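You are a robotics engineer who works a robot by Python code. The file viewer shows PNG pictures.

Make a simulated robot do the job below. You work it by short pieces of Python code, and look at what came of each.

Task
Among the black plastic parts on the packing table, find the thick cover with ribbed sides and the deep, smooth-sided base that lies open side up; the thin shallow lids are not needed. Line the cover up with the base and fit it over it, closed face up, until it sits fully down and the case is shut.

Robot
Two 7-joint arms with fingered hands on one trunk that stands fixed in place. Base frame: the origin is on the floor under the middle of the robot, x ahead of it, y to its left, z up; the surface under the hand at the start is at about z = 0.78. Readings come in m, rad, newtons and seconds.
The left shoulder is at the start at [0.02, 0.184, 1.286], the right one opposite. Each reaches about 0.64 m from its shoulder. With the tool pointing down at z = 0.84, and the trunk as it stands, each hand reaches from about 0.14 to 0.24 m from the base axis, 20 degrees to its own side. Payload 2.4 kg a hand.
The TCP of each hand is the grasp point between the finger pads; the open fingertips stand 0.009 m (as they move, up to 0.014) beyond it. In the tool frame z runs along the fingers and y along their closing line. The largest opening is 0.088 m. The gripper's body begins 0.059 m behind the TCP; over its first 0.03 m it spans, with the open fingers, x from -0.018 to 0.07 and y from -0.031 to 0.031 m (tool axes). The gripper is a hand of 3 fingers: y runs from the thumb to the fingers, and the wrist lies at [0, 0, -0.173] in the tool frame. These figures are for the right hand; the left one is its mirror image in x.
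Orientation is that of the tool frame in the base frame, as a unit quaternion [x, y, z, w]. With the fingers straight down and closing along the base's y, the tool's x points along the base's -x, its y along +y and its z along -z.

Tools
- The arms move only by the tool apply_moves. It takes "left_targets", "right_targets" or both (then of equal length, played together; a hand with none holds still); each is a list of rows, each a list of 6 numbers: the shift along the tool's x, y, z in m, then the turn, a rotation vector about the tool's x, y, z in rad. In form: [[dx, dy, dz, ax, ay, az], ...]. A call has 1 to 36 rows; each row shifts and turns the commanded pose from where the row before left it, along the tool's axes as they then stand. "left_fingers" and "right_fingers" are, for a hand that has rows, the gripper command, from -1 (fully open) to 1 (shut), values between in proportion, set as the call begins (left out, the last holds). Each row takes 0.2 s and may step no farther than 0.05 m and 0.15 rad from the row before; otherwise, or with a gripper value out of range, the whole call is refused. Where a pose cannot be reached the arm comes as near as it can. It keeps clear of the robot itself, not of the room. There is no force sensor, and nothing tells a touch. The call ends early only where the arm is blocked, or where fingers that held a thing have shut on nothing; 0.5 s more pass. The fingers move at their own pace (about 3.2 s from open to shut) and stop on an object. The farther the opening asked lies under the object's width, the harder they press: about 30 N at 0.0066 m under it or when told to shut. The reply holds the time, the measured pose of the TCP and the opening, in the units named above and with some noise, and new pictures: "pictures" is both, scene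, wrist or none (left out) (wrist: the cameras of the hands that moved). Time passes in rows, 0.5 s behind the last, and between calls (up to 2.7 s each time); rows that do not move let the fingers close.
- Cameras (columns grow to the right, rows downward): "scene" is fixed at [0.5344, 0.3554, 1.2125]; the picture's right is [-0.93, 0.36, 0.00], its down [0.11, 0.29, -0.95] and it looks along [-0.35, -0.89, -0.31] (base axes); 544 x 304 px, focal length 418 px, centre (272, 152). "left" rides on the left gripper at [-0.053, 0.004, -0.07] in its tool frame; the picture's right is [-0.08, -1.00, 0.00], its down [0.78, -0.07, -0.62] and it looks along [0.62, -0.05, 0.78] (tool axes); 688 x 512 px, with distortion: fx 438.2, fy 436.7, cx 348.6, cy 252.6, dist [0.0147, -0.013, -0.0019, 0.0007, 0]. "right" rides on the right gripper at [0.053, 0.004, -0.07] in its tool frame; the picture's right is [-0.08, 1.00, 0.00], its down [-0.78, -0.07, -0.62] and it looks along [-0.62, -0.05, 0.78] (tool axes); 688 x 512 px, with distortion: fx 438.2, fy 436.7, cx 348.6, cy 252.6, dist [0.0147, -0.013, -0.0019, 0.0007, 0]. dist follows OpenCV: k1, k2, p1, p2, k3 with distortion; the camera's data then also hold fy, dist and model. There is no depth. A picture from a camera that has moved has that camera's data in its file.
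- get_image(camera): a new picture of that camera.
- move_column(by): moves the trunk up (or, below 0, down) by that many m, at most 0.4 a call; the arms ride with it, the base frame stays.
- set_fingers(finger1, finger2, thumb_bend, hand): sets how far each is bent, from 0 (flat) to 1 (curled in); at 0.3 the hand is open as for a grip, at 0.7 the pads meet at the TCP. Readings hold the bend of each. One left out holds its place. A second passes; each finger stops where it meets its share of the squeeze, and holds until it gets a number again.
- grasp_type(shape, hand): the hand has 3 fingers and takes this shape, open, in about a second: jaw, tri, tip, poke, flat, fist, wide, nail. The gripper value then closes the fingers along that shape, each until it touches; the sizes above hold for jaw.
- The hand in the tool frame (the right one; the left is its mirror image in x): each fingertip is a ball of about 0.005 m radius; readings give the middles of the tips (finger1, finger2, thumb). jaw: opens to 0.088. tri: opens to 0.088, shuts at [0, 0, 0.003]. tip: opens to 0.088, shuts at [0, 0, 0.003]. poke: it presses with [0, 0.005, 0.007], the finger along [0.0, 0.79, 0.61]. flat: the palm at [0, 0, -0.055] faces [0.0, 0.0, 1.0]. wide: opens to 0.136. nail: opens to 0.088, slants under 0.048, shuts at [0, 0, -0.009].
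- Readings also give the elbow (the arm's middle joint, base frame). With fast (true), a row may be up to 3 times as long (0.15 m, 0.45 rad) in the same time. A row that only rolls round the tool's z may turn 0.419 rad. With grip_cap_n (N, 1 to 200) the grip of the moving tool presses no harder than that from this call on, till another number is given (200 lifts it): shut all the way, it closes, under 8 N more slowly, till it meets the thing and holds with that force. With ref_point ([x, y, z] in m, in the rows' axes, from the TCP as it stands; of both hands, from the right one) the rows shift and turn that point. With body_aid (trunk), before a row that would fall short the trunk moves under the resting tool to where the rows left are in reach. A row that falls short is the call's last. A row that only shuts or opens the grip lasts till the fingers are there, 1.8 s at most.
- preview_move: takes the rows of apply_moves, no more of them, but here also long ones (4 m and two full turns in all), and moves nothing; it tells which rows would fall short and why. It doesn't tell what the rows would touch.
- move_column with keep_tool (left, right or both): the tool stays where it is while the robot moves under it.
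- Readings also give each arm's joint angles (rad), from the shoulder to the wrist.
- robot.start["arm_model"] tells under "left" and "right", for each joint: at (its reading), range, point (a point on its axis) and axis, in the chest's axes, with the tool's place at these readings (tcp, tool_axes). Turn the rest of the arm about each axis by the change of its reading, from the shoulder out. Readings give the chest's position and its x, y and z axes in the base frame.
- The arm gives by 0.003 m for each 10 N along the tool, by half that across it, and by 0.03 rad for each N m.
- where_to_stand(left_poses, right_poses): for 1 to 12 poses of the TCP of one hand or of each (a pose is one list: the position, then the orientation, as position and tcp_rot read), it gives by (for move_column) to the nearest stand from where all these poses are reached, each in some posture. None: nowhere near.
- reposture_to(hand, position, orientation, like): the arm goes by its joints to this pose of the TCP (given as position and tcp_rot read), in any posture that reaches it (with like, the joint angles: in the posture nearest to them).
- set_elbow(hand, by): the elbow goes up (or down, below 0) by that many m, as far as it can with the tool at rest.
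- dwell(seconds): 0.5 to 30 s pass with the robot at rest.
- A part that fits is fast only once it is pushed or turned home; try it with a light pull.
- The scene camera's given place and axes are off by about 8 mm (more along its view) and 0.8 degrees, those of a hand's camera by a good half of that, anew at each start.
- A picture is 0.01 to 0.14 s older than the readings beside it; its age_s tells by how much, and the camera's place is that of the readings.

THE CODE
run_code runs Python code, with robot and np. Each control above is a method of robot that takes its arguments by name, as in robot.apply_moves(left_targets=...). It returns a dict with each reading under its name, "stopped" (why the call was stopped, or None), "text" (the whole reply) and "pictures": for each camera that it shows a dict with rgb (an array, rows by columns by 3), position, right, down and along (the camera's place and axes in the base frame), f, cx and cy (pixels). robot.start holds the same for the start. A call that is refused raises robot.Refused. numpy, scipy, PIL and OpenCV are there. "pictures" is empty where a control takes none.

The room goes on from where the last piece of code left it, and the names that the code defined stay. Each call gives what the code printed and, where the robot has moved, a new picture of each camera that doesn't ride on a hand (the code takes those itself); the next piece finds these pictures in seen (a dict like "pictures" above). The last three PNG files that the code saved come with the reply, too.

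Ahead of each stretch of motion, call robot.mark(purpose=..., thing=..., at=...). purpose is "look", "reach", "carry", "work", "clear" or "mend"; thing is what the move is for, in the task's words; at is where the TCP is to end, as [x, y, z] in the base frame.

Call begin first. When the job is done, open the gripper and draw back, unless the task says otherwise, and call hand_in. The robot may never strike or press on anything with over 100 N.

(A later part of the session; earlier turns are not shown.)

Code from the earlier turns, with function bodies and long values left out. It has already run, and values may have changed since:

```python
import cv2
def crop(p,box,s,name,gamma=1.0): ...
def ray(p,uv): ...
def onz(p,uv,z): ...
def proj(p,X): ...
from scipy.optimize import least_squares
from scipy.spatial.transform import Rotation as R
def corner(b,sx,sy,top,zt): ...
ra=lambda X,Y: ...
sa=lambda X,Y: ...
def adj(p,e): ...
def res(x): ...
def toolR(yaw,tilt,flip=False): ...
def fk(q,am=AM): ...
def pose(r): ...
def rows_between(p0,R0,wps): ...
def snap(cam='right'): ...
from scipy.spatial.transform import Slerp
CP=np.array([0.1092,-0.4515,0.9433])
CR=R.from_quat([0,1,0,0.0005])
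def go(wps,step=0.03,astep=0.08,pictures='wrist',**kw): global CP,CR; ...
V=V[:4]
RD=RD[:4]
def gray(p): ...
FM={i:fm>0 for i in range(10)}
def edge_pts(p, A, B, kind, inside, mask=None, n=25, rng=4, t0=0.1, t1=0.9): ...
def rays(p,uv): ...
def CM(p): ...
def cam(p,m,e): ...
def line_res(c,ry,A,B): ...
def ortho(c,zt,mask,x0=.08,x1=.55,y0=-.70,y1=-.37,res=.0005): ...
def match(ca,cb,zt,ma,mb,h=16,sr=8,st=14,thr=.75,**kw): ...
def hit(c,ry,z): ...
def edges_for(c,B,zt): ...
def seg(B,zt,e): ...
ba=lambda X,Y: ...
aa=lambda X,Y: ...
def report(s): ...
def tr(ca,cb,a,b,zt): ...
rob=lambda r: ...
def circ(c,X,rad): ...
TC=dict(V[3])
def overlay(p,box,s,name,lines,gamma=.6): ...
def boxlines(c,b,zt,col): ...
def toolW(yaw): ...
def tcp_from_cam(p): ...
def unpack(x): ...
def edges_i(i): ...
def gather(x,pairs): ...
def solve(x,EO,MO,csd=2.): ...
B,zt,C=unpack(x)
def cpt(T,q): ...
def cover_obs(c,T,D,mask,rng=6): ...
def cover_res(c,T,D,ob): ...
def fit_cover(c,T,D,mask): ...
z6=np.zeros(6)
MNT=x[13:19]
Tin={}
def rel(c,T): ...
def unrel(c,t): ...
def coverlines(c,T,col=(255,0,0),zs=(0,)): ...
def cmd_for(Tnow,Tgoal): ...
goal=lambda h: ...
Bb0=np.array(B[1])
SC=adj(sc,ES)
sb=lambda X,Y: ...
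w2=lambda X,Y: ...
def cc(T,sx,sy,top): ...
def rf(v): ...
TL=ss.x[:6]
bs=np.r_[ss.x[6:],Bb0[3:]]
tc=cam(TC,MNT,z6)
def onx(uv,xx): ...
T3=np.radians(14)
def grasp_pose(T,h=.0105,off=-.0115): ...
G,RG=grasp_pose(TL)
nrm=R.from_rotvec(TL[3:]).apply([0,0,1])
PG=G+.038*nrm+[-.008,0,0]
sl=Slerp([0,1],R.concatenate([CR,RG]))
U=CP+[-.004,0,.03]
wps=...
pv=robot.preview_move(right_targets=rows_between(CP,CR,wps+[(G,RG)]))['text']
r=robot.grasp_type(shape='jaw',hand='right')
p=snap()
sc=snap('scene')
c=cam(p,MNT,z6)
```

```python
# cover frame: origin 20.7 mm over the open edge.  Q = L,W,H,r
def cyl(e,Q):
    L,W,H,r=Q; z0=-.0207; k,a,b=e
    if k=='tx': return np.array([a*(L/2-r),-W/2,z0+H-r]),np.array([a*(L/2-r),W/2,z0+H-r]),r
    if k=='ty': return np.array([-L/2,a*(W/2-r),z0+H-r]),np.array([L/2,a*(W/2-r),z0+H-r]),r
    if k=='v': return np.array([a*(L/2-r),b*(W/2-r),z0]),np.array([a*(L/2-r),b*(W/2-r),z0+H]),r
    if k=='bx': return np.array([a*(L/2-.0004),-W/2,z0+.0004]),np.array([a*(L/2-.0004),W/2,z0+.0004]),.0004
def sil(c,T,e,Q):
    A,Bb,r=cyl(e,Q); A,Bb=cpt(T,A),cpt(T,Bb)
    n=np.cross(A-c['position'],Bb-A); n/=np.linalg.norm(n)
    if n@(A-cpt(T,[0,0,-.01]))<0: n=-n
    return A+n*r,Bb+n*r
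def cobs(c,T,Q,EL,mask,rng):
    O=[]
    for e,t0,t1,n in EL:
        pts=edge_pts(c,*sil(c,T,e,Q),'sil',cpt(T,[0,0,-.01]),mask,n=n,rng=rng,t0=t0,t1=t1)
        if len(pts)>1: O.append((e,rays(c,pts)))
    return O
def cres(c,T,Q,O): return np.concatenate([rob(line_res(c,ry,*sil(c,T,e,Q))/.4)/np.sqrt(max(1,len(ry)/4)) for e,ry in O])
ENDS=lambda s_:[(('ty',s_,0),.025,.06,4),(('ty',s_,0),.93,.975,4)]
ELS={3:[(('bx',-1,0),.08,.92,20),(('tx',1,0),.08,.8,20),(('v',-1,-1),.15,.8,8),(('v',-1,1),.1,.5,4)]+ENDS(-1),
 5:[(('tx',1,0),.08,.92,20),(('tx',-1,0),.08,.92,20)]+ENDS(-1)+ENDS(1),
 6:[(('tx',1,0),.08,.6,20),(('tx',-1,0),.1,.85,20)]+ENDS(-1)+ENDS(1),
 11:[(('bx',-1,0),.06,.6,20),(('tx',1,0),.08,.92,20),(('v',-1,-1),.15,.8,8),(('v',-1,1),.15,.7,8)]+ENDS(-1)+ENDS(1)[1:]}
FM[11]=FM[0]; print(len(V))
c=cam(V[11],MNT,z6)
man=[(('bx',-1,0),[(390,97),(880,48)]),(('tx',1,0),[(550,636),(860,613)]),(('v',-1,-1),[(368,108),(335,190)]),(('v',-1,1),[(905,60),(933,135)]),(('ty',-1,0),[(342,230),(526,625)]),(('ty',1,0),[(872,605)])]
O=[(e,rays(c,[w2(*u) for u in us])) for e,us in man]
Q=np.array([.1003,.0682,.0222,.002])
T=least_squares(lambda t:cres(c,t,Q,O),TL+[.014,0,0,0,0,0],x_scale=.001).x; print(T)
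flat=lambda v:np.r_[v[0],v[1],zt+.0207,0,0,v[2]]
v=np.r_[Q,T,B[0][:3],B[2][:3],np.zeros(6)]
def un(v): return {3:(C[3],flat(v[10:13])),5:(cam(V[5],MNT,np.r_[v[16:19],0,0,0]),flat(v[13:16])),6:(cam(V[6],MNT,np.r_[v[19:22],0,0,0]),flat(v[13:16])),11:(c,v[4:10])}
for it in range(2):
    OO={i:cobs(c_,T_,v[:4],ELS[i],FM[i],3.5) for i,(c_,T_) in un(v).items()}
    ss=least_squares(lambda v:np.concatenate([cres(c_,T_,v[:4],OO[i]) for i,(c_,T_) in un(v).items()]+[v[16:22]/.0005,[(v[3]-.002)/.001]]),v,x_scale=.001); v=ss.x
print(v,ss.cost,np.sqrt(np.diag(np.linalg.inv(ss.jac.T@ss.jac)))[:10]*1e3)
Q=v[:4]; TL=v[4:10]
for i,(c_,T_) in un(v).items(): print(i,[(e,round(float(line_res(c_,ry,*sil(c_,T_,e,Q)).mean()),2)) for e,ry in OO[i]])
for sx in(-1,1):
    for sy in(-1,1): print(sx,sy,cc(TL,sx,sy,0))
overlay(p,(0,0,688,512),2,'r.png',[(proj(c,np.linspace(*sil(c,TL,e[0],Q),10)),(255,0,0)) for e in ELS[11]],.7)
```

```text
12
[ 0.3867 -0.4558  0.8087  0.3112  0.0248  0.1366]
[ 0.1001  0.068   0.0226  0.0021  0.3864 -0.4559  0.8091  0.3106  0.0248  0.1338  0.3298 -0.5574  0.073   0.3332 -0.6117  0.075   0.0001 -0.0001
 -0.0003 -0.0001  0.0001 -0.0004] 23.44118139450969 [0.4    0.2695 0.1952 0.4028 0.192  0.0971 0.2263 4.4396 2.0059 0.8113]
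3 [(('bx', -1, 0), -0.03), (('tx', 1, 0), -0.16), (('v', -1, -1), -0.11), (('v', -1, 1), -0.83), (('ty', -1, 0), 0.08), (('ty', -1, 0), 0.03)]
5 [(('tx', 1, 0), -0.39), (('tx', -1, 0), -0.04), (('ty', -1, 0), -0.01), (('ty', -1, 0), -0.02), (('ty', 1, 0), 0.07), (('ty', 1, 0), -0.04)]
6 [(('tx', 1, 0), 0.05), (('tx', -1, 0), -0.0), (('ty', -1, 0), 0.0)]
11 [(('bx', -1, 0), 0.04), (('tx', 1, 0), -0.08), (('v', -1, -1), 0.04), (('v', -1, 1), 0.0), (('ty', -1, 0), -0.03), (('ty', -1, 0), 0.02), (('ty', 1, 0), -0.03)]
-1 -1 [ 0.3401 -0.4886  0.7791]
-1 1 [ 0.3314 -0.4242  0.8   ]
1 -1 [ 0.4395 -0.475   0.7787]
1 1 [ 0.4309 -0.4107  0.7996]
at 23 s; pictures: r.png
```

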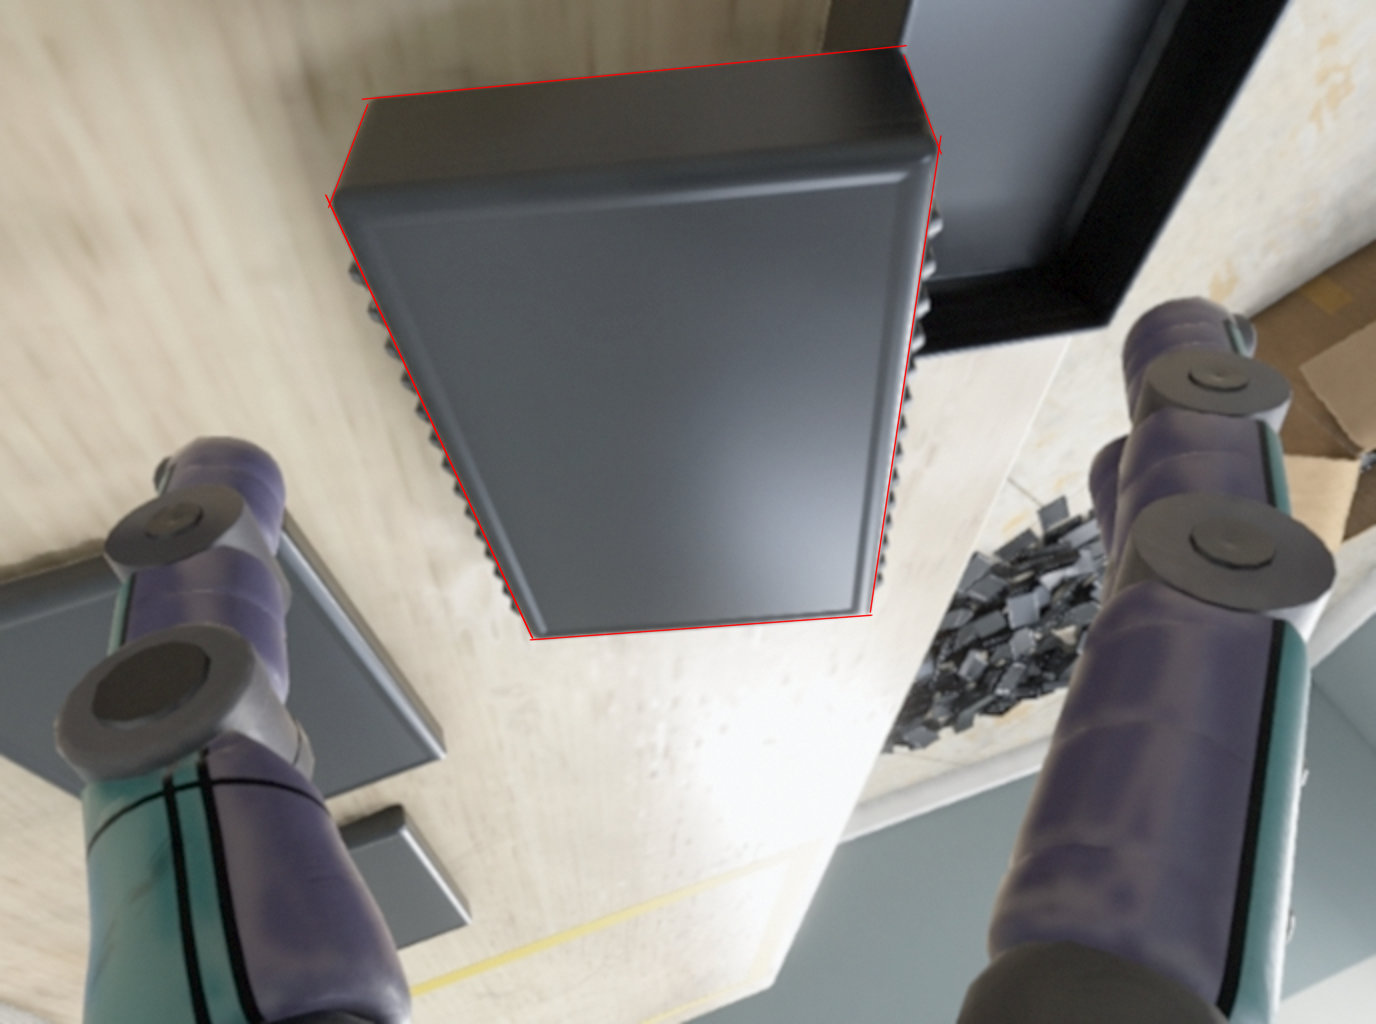

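```python
TL[2]+=.0008; T3=np.radians(16)
G,RG=grasp_pose(TL,h=.0102,off=-.013); nrm=R.from_rotvec(TL[3:]).apply([0,0,1])
print(np.linalg.norm(G+RG.apply([0,0,-.173])-[.0203,-.1845,.9758]),G+RG.apply([[.008,.046,.005],[-.008,.046,.005],[0,-.0465,.005],[0,-.04,.0065]])-[0,0,zt])
RGc=R.from_rotvec([-.003,-.004,.002])*RG
wps=[(G+.026*nrm+[-.005,0,0],RGc,.012),(G,RGc,.009)]
pv=robot.preview_move(right_targets=rows_between(CP,CR,[w[:2] for w in wps]))['text']; print(pv)
if pv.startswith('every'):
    robot.mark(purpose="mend",thing="thick ribbed cover",at=list(map(float,G)))
    r=go(wps,right_fingers=-0.86)
    c=cam(V[-1],MNT,z6); print(tcp_from_cam(V[-1])[0])
    overlay(V[-1],(0,0,688,512),2,'r.png',[(proj(c,np.linspace(*sil(c,TL,e[0],Q),10)),(255,0,0)) for e in ELS[11]],.7)
    crop(snap('scene'),(165,165,285,265),10,'b.png',.7)
```

```text
0.4531409435375857 [[ 0.3591 -0.4119  0.0335]
 [ 0.3746 -0.4112  0.0377]
 [ 0.3786 -0.4988  0.0073]
 [ 0.3781 -0.4922  0.0079]]
every row is in reach
right fingertips at the last pose, as now bent (base frame): [[0.358, -0.409, 0.815], [0.374, -0.409, 0.819], [0.379, -0.503, 0.788]]
t 24.8 stopped None cmd [ 0.3715 -0.4566  0.8059] meas [ 0.3713 -0.4571  0.8049] err mm [-0.2464 -0.5056 -0.972 ] rot err [ 0.0022 -0.001   0.0023] gap 0.0805 tips [[0.0083, 0.0465, 0.0041], [-0.0076, 0.0458, 0.0039], [0.0007, -0.047, 0.0025]] q [1.758, 0.555, -1.056, 0.646, -1.803, 1.552, 0.34] elbow [0.2121, -0.3307, 0.9956] chest [0.0, -0.0005, 0.975]
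[ 0.3717 -0.4569  0.8055]
at 25 s; pictures: scene, r.png, b.png
```

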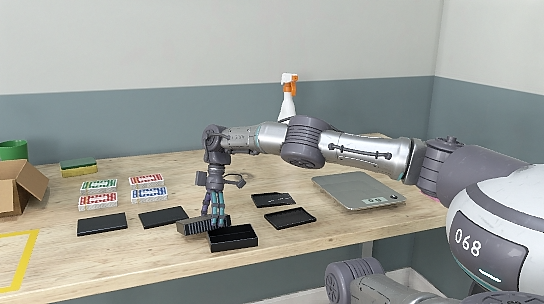

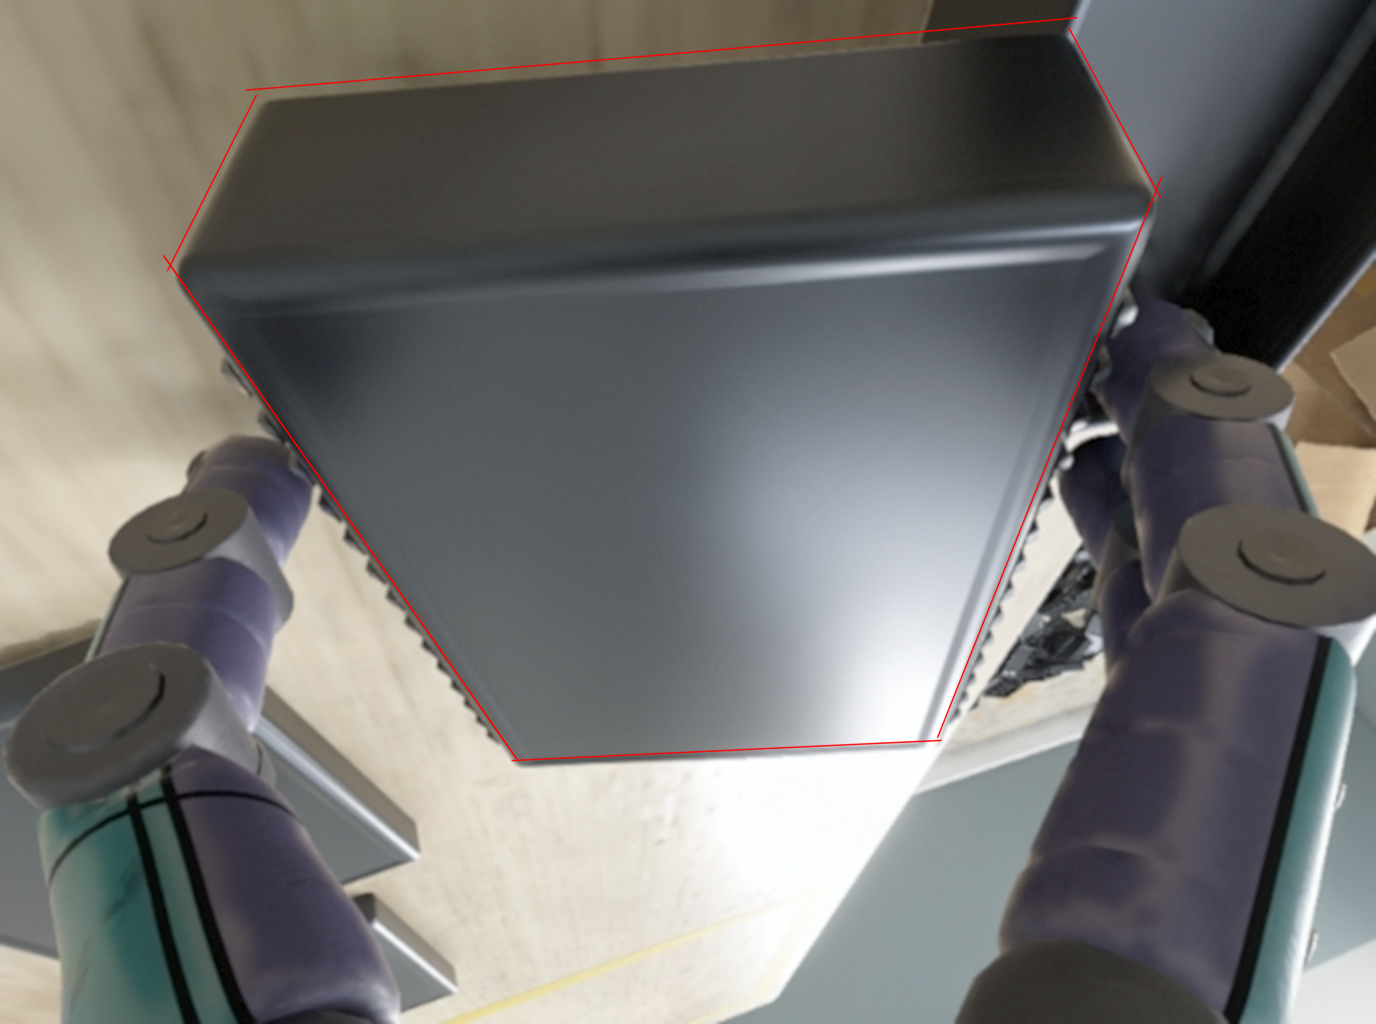

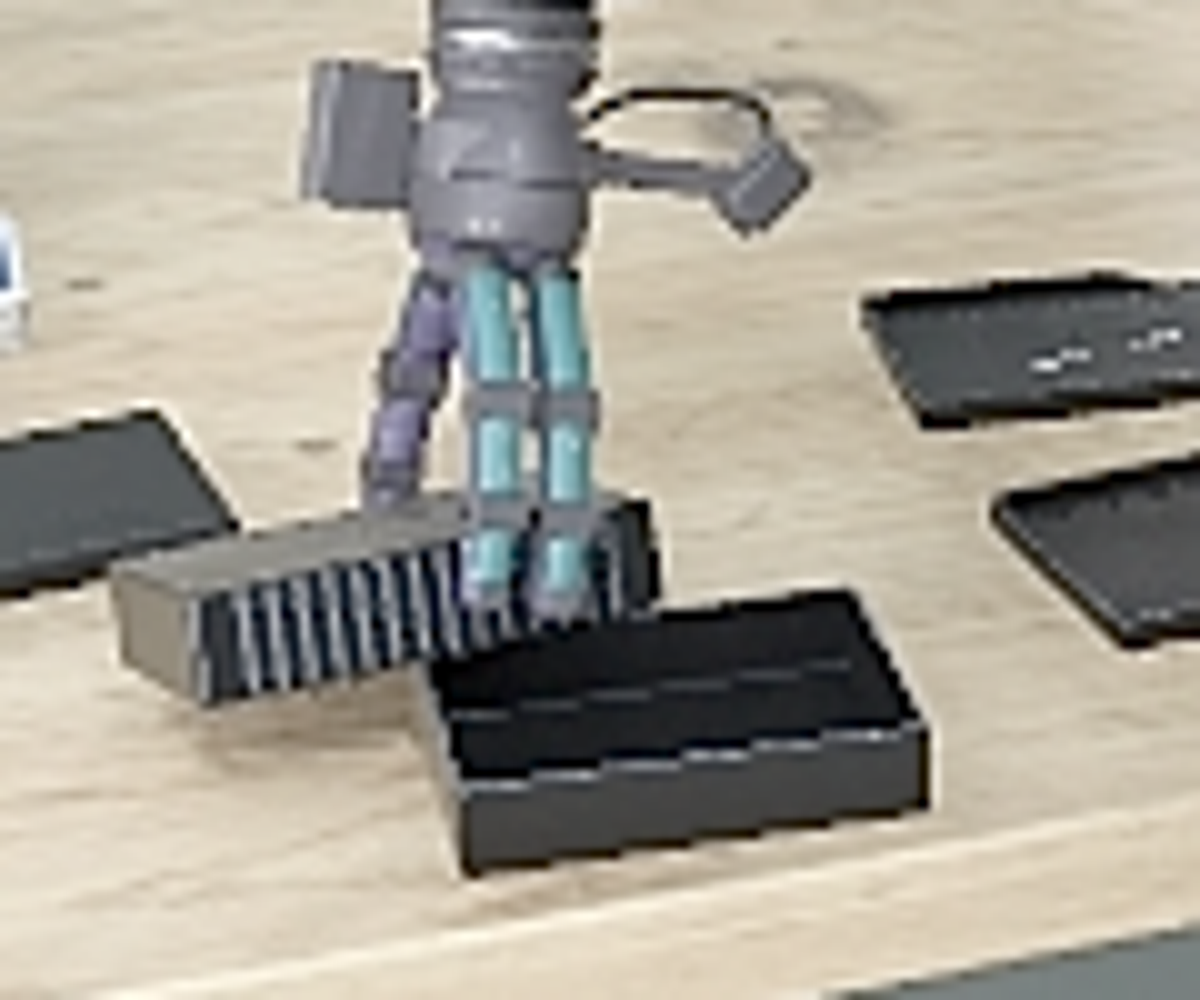

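```python
P1=CP-.0015*nrm
r=go([(P1,CR),(P1,CR),(P1,CR),(P1,CR)],right_fingers=-0.42,grip_cap_n=10); print(r['right_bend'])
c=cam(V[-1],MNT,z6); print(tcp_from_cam(V[-1])[0])
overlay(V[-1],(0,0,688,512),2,'r.png',[(proj(c,np.linspace(*sil(c,TL,e[0],Q),10)),(255,0,0)) for e in ELS[11]],.7)
crop(snap('scene'),(165,165,285,265),10,'b.png',.7)
```

```text
t 26.0 stopped None cmd [ 0.3715 -0.4561  0.8044] meas [ 0.3716 -0.4577  0.8053] err mm [ 0.121  -1.5602  0.8559] rot err [-0.0001 -0.0009  0.002 ] gap 0.0684 tips [[0.0073, 0.039, 0.0038], [-0.0088, 0.0395, 0.0034], [0.0002, -0.0383, 0.003]] q [1.754, 0.557, -1.054, 0.641, -1.801, 1.548, 0.34] elbow [0.2077, -0.3303, 0.9986] chest [0.0, -0.0005, 0.975]
[0.4, 0.4, 0.39]
[ 0.3704 -0.4575  0.8042]
at 26 s; pictures: scene, r.png, b.png
```

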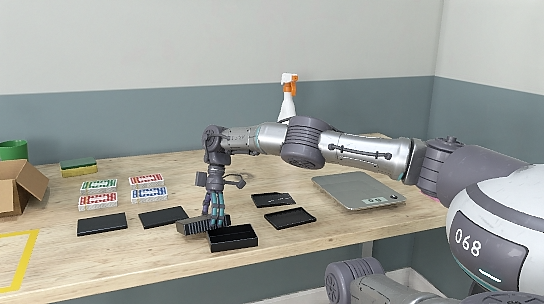

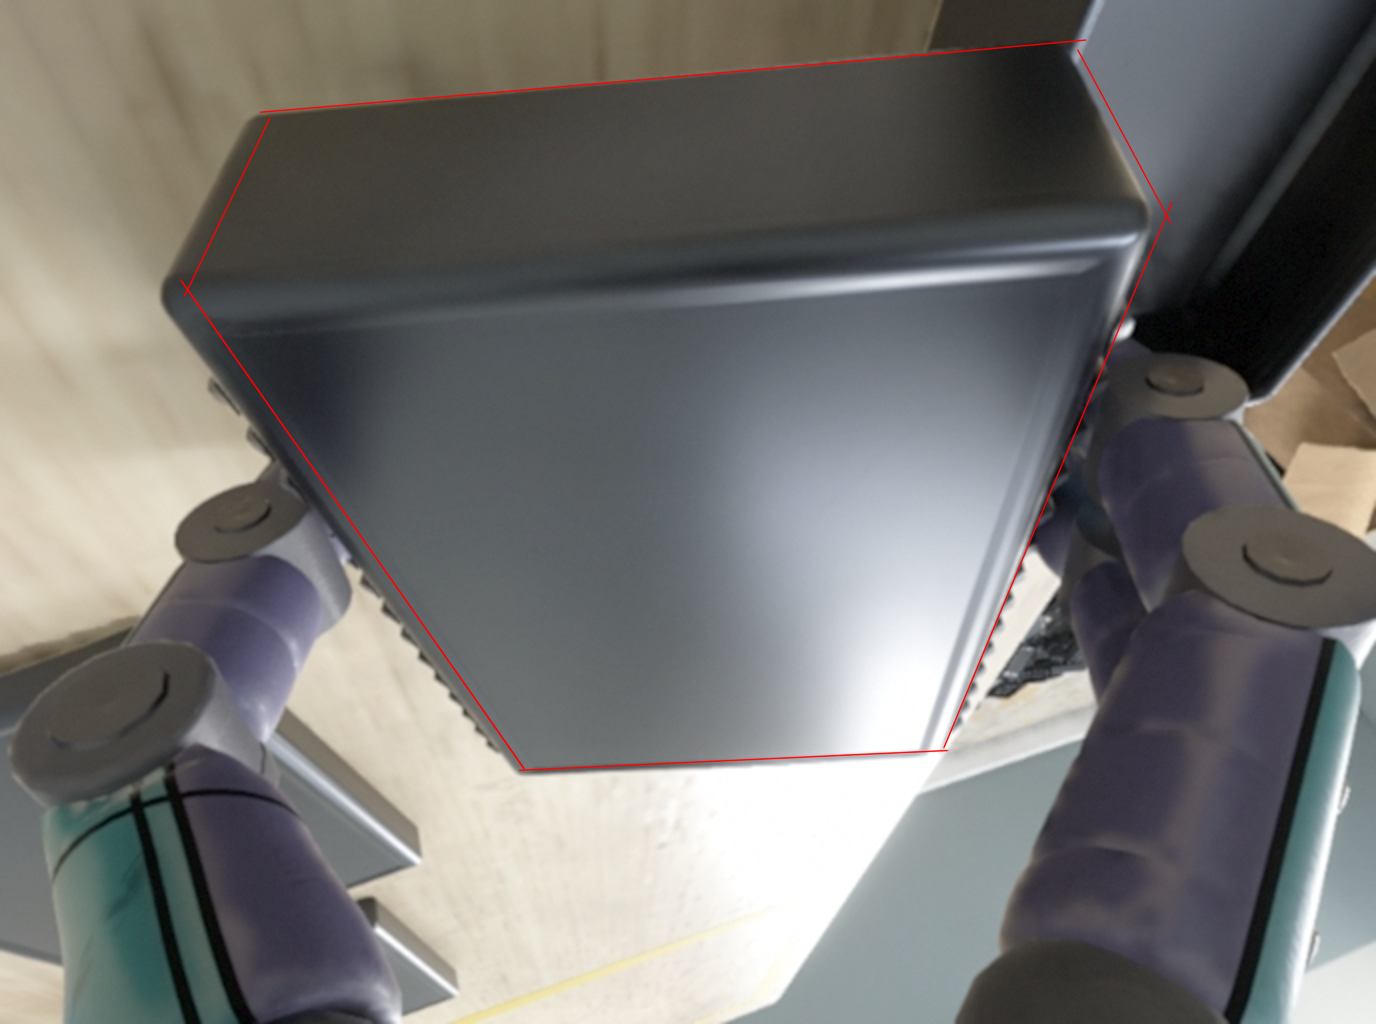

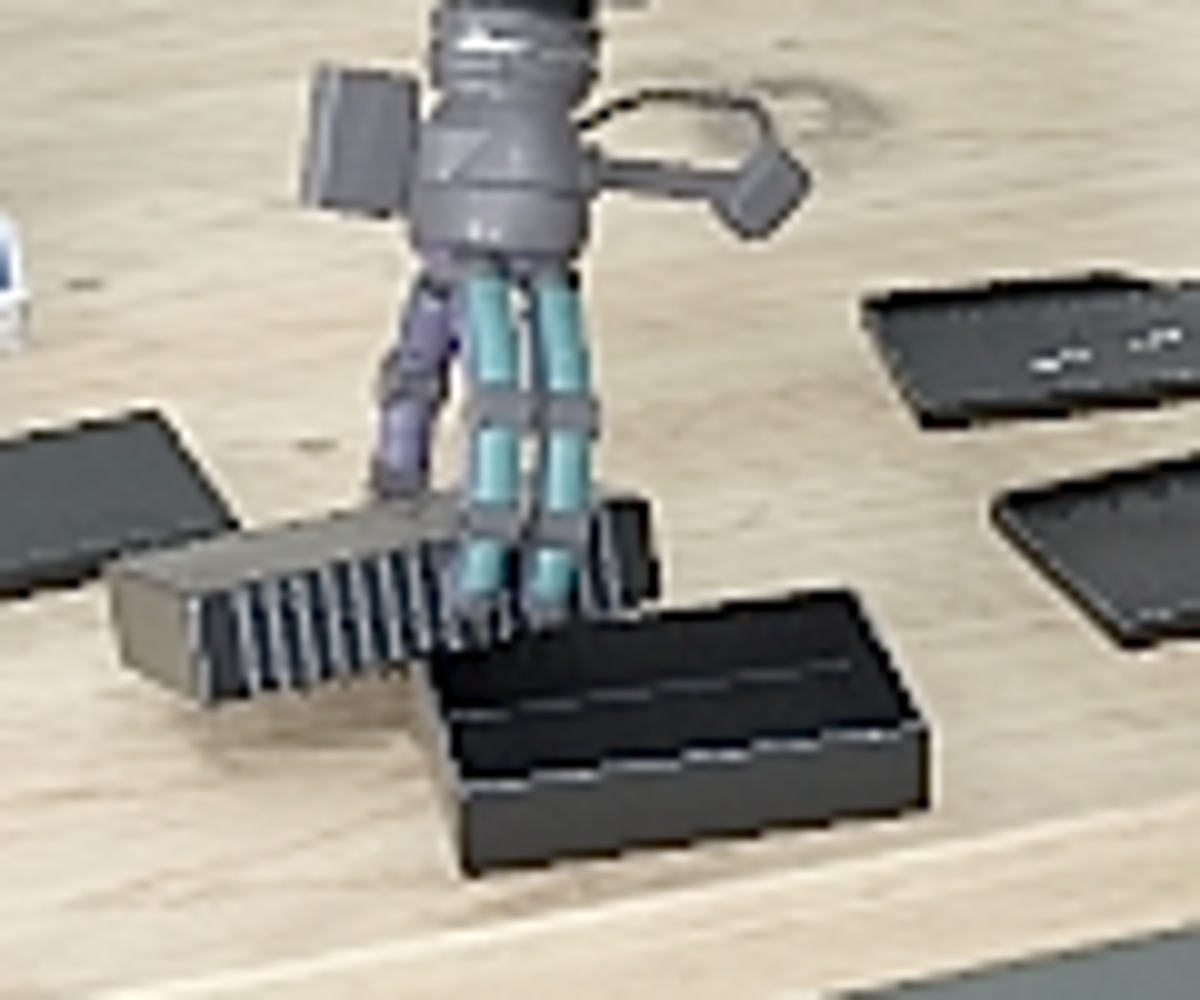

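```python
fmj=np.zeros((512,688),np.uint8)
cv2.fillPoly(fmj,[np.array([(85,260),(135,225),(182,290),(140,400),(205,490),(205,512),(0,512),(0,350)]),np.array([(550,160),(630,175),(688,260),(688,512),(470,512),(510,300),(510,260)])],1)
for i in range(12,60): FM[i]=fmj>0
ELH=[(('bx',-1,0),.06,.75,20),(('tx',1,0),.05,.5,20),(('v',-1,-1),.12,.85,10),(('v',-1,1),.12,.7,10),(('ty',-1,0),.025,.06,5),(('ty',-1,0),.93,.975,4)]
def fit2(i,T,EL=ELH,rngs=(12,6,3),e=z6):
    c=cam(V[i],MNT,e); T0=T.copy()
    for rng in rngs:
        O=cobs(c,T,Q,EL,FM[i],rng); ss=least_squares(lambda t:np.r_[cres(c,t,Q,O),(t-T0)/[.01,.01,.01,.1,.1,.1]],T,x_scale=.001); T=ss.x
    Tin[i]=rel(c,T); print('fit',i,T,'cost',round(ss.cost,2),[len(o[1]) for o in O],'sd',np.sqrt(np.diag(np.linalg.inv(ss.jac.T@ss.jac)))*1e3)
    return T,c
def show(i,c,T):
    overlay(V[i],(0,0,688,512),2,'r.png',[(proj(c,np.linspace(*sil(c,T,e[0],Q),10)),(255,0,0)) for e in ELS[11]]+boxlines(c,bs,zt,(0,255,0)),.7)
    crop(snap('scene'),(165,165,285,265),10,'b.png',.7)
T,c=fit2(13,TL)
g1=T.copy(); g1[2]+=.012; g1[0]-=.001; g1[3]*=.85
g2=np.array([.362,-.445,zt+.0207+.035,0,0,.01])
p1,R1=cmd_for(T,g1); p2,R2=cmd_for(T,g2); pf,_=cmd_for(T,goal(0))
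robot.mark(purpose="carry",thing="thick ribbed cover",at=list(map(float,pf)))
r=go([(p1,R1,.007),(p2,R2,.01)],astep=.06); print(r['right_bend'])
Tp=unrel(cam(V[14],MNT,z6),Tin[13]); T,c=fit2(14,Tp); print('moved in hand',T-Tp); show(14,c,T)
```

```text
fit 13 [ 0.386  -0.4576  0.8108  0.3206  0.0269  0.141 ] cost 2.03 [20, 20, 10, 10, 5, 4] sd [0.0283 0.0494 0.0544 3.0169 1.1224 1.1172]
t 28.1 stopped None cmd [ 0.3479 -0.4438  0.8283] meas [ 0.3489 -0.4459  0.8283] err mm [ 1.0207 -2.117   0.0111] rot err [0.0006 0.0017 0.0002] gap 0.0677 tips [[0.0076, 0.0382, 0.0037], [-0.0082, 0.038, 0.0045], [0.0002, -0.0383, 0.003]] q [1.958, 0.124, -1.197, 1.429, -1.74, 1.196, 0.063] elbow [0.2431, -0.2356, 1.0552] chest [0.0, -0.0005, 0.975]
[0.4, 0.4, 0.4]
fit 14 [ 0.364  -0.4473  0.8344 -0.015   0.0226 -0.0427] cost 24.08 [17, 19, 10, 10, 5, 4] sd [0.0356 0.0555 0.075  3.9383 1.1536 1.366 ]
moved in hand [ 0.0003 -0.0007  0.0004 -0.0175  0.0216 -0.051 ]
at 28 s; pictures: scene, r.png, b.png
```

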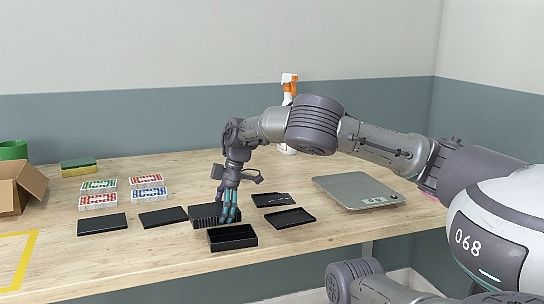

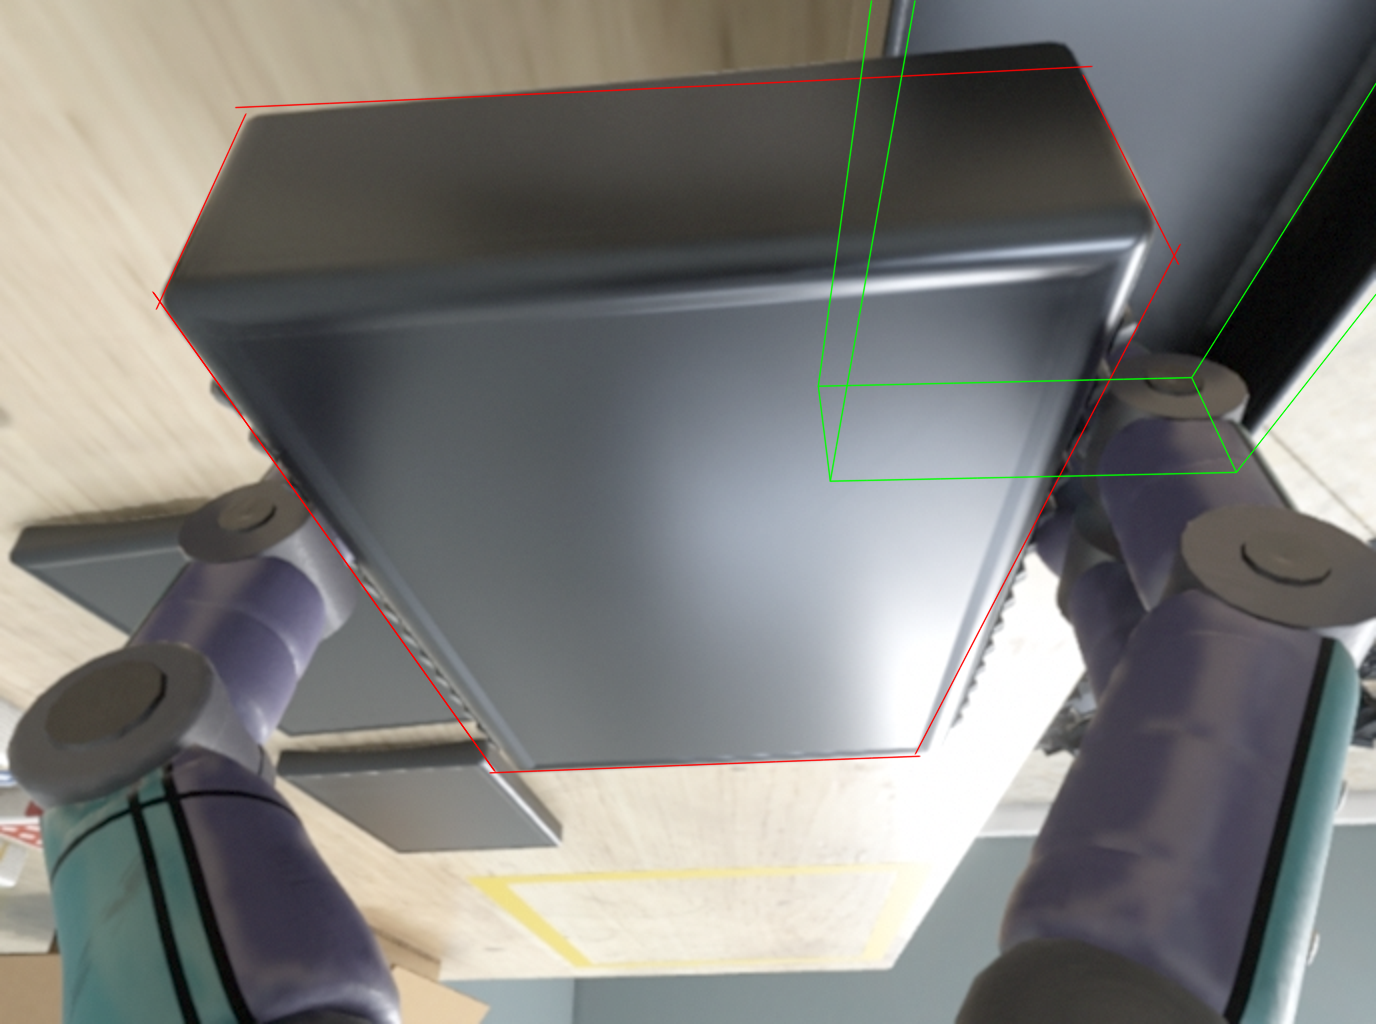

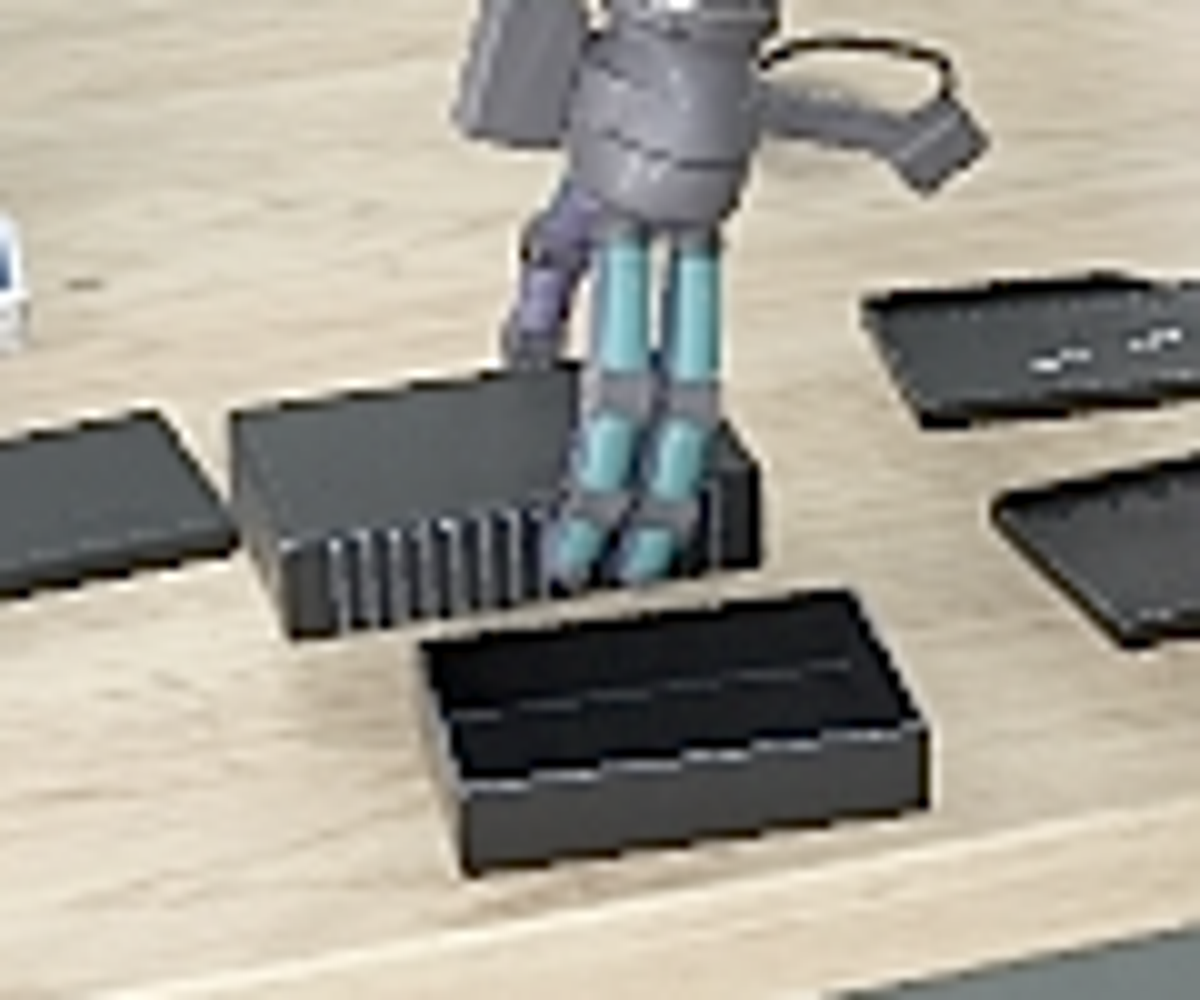

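```python
ELH=[(('bx',-1,0),.06,.94,26),(('tx',1,0),.05,.5,20),(('v',-1,-1),.12,.85,10),(('v',-1,1),.12,.6,10),(('ty',-1,0),.025,.06,5)]
T,c=fit2(14,Tp,ELH,rngs=(3,2.5)); print('moved in hand',T-Tp)
# base edges by hand from the enlarged pictures: (view, edge, inset, points)
BO=[(10,(-1,1,1),(1,1,1),.0006,[(450,978.5),(885,977.5)]),(10,(-1,-1,1),(-1,1,1),.0006,[(897,705),(896,965)]),
(11,(-1,1,1),(1,1,1),.0012,[(1287,2),(1113,318)]),(11,(1,-1,1),(1,1,1),.0012,[(935,354),(1100,327)]),
(12,(-1,1,1),(1,1,1),.0012,[(1374,248),(1278,364)]),
(14,(-1,-1,1),(1,-1,1),.0006,[(901,3),(891,52)]),(14,(-1,1,1),(1,1,1),.0012,[(1374,268),(1255,428)])]
def rf(v):
    b=np.r_[v[:3],Bb0[3:]]; E={i:np.r_[v[3+3*k:6+3*k],0,0,0] for k,i in enumerate((10,11,12,14))}
    r=[]
    for i,a,b_,ins,us in BO:
        c=cam(V[i],MNT,E[i]); r.append(line_res(c,rays(c,[w2(*u) for u in us]),*seg([b],zt,(0,a,b_,'',ins)))/.7)
    return np.concatenate(r+[v[3:]/.0007])
ss=least_squares(rf,np.r_[bs[:3],np.zeros(12)],x_scale=.001); print(ss.x,ss.fun); bs=np.r_[ss.x[:3],Bb0[3:]]
t,Rm,_=fk(RD[14]['right_joint angles']); print(CP,tcp_from_cam(V[14])[0],RD[14]['right_position'],t+RD[14]['chest position'])
show(14,c,T)
```

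```text
fit 14 [ 0.3637 -0.4463  0.8339  0.0007  0.0096  0.0098] cost 2.01 [26, 20, 10, 10, 5] sd [0.0297 0.0462 0.0572 4.753  1.0648 3.1775]
moved in hand [ 0.      0.0003 -0.0002 -0.0017  0.0086  0.0016]
[ 0.3408 -0.3942 -0.0609 -0.001  -0.0004 -0.0002  0.0009 -0.0003  0.0006 -0.     -0.0003 -0.0005  0.0001  0.001  -0.0007] [ 0.4094 -0.621  -0.3124  0.7193  0.1431 -0.4014 -0.2989 -0.3705 -0.5069  0.3639 -0.3651  0.968   0.3905 -1.095  -1.3854 -0.5846 -0.3253  1.3228
 -0.4415  0.797  -0.0223 -0.366  -0.7125  0.0849  1.3921 -0.936 ]
[ 0.3479 -0.4438  0.8283] [ 0.3483 -0.4466  0.8271] [0.3489, -0.4459, 0.8283] [ 0.3477 -0.4458  0.8282]
at 28 s; pictures: r.png, b.png
```

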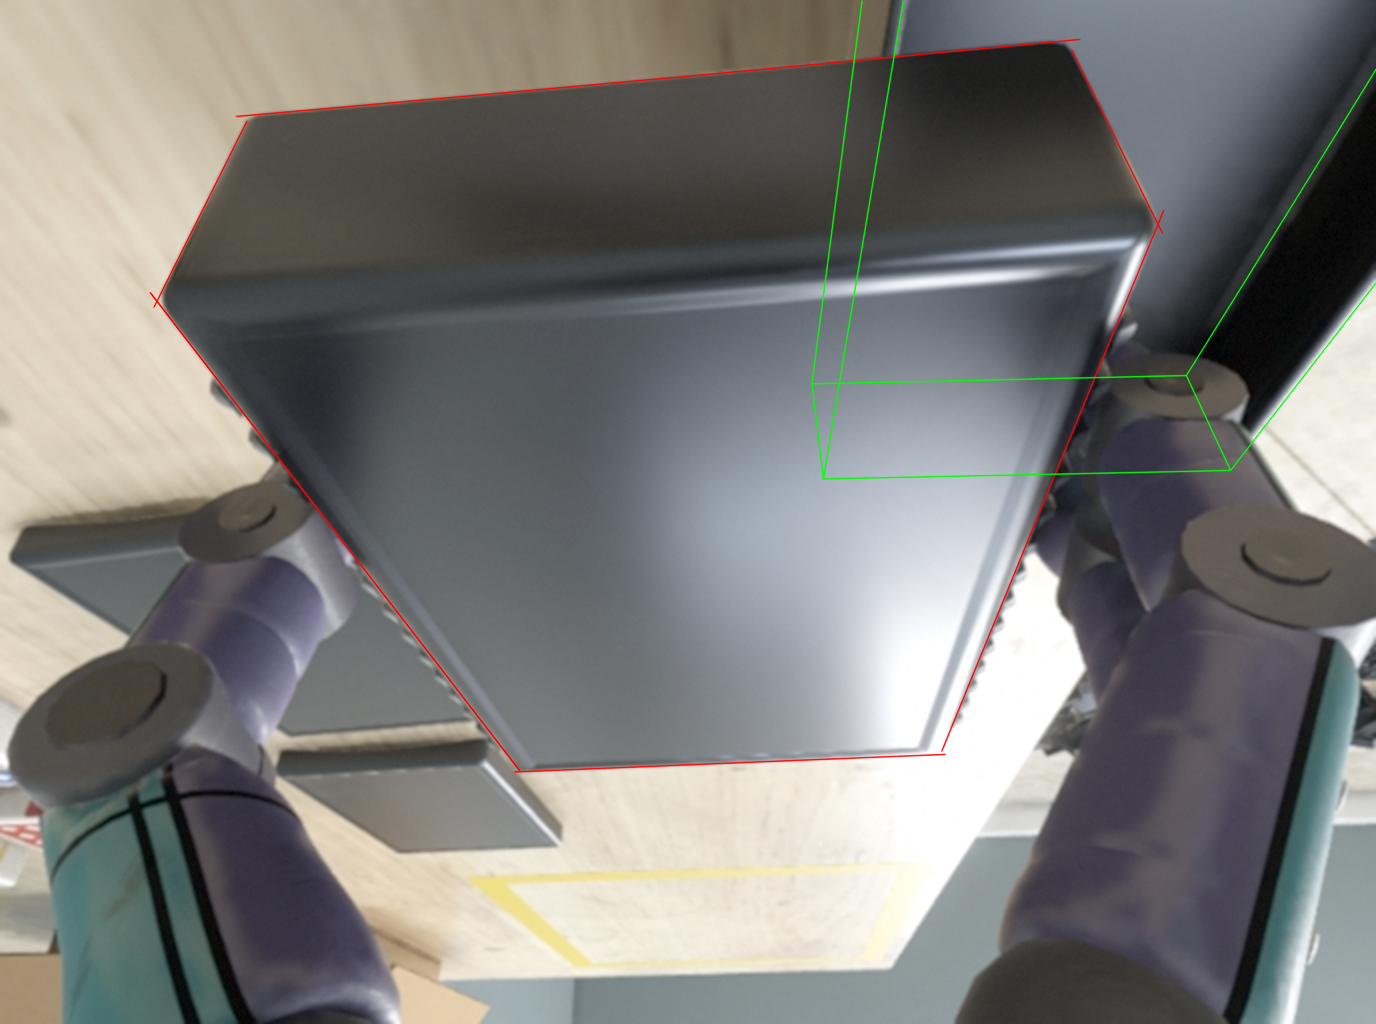

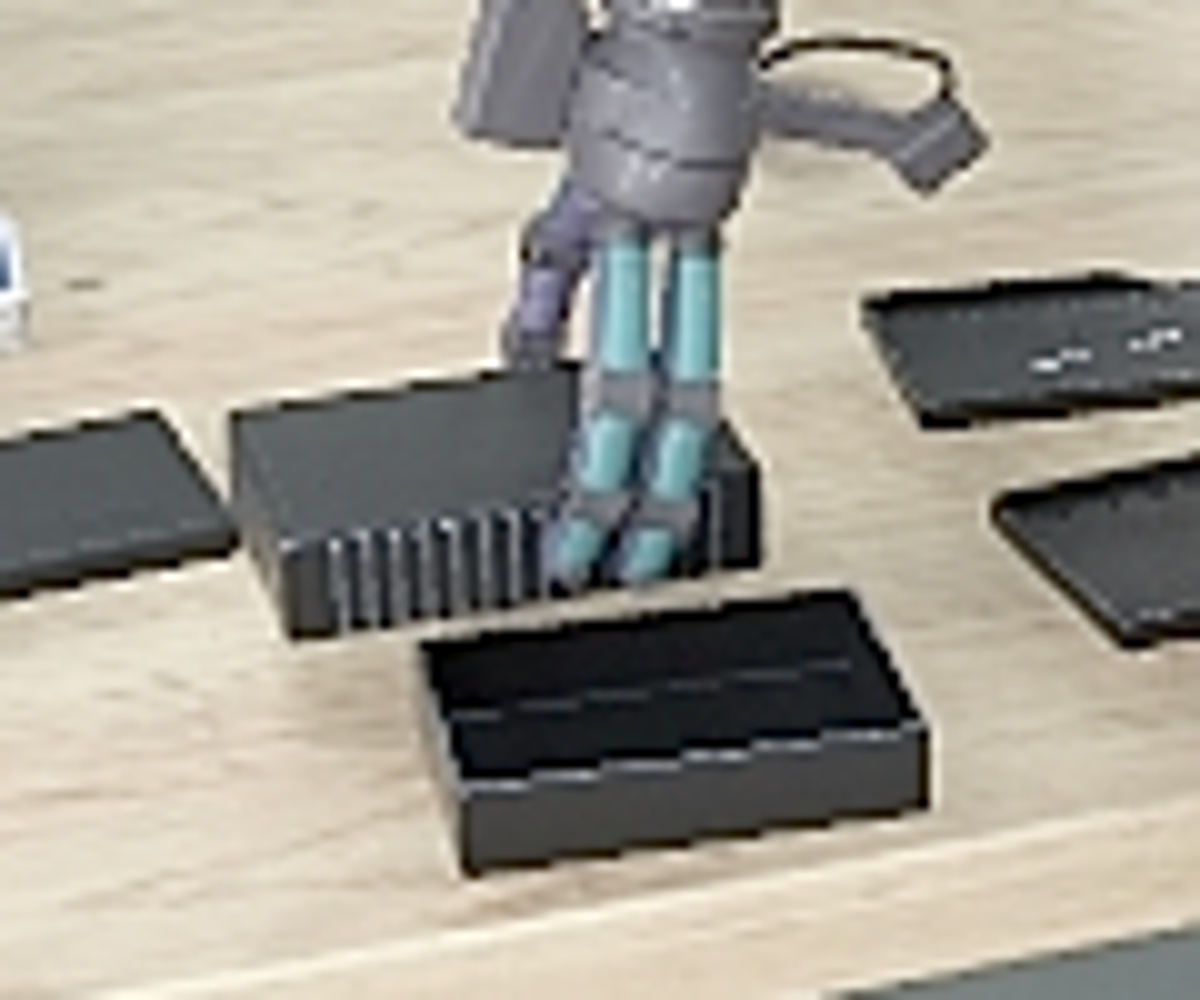

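```python
Tn=T.copy(); Tn[1]+=.0008; Tn[4]=.006
p2,R2=cmd_for(Tn,goal(.0305))
robot.mark(purpose="carry",thing="thick ribbed cover",at=list(map(float,p2-[0,0,.03])))
r=go([(CP+(p2-CP)*.85,R2,.013),(p2,R2,.005)],astep=.06); print(r['right_bend'])
i=len(V)-1
Tp=unrel(cam(V[i],MNT,z6),Tin[14]); T,c=fit2(i,Tp,ELH+[(('ty',-1,0),.93,.975,4)],rngs=(3,2.5)); print('moved in hand',T-Tp); show(i,c,T)
t,Rm,_=fk(r['right_joint angles']); print(CP,tcp_from_cam(V[i])[0],r['right_position'],t+r['chest position'])
crop(V[i],(90,0,600,110),3,'a.png',.55)
```

```text
t 29.7 stopped None cmd [ 0.3253 -0.3913  0.8253] meas [ 0.326  -0.3926  0.8252] err mm [ 0.739  -1.2544 -0.1087] rot err [-0.001   0.001   0.0039] gap 0.0677 tips [[0.0076, 0.0382, 0.0037], [-0.0082, 0.038, 0.0045], [0.0002, -0.0383, 0.003]] q [2.049, -0.099, -1.136, 1.801, -1.67, 1.094, -0.014] elbow [0.2377, -0.183, 1.0763] chest [0.0, -0.0005, 0.9748]
[0.4, 0.4, 0.4]
fit 15 [ 0.3415 -0.393   0.8288 -0.0035  0.0061 -0.0579] cost 4.42 [26, 20, 10, 10, 5, 4] sd [0.0287 0.0398 0.0556 2.7983 1.024  1.2219]
moved in hand [ 0.0001 -0.0001  0.      0.0005  0.0009 -0.0029]
[ 0.3253 -0.3913  0.8253] [ 0.3261 -0.3922  0.8219] [0.326, -0.3926, 0.8252] [ 0.326  -0.3923  0.8253]
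at 30 s; pictures: scene, r.png, b.png, a.png
```

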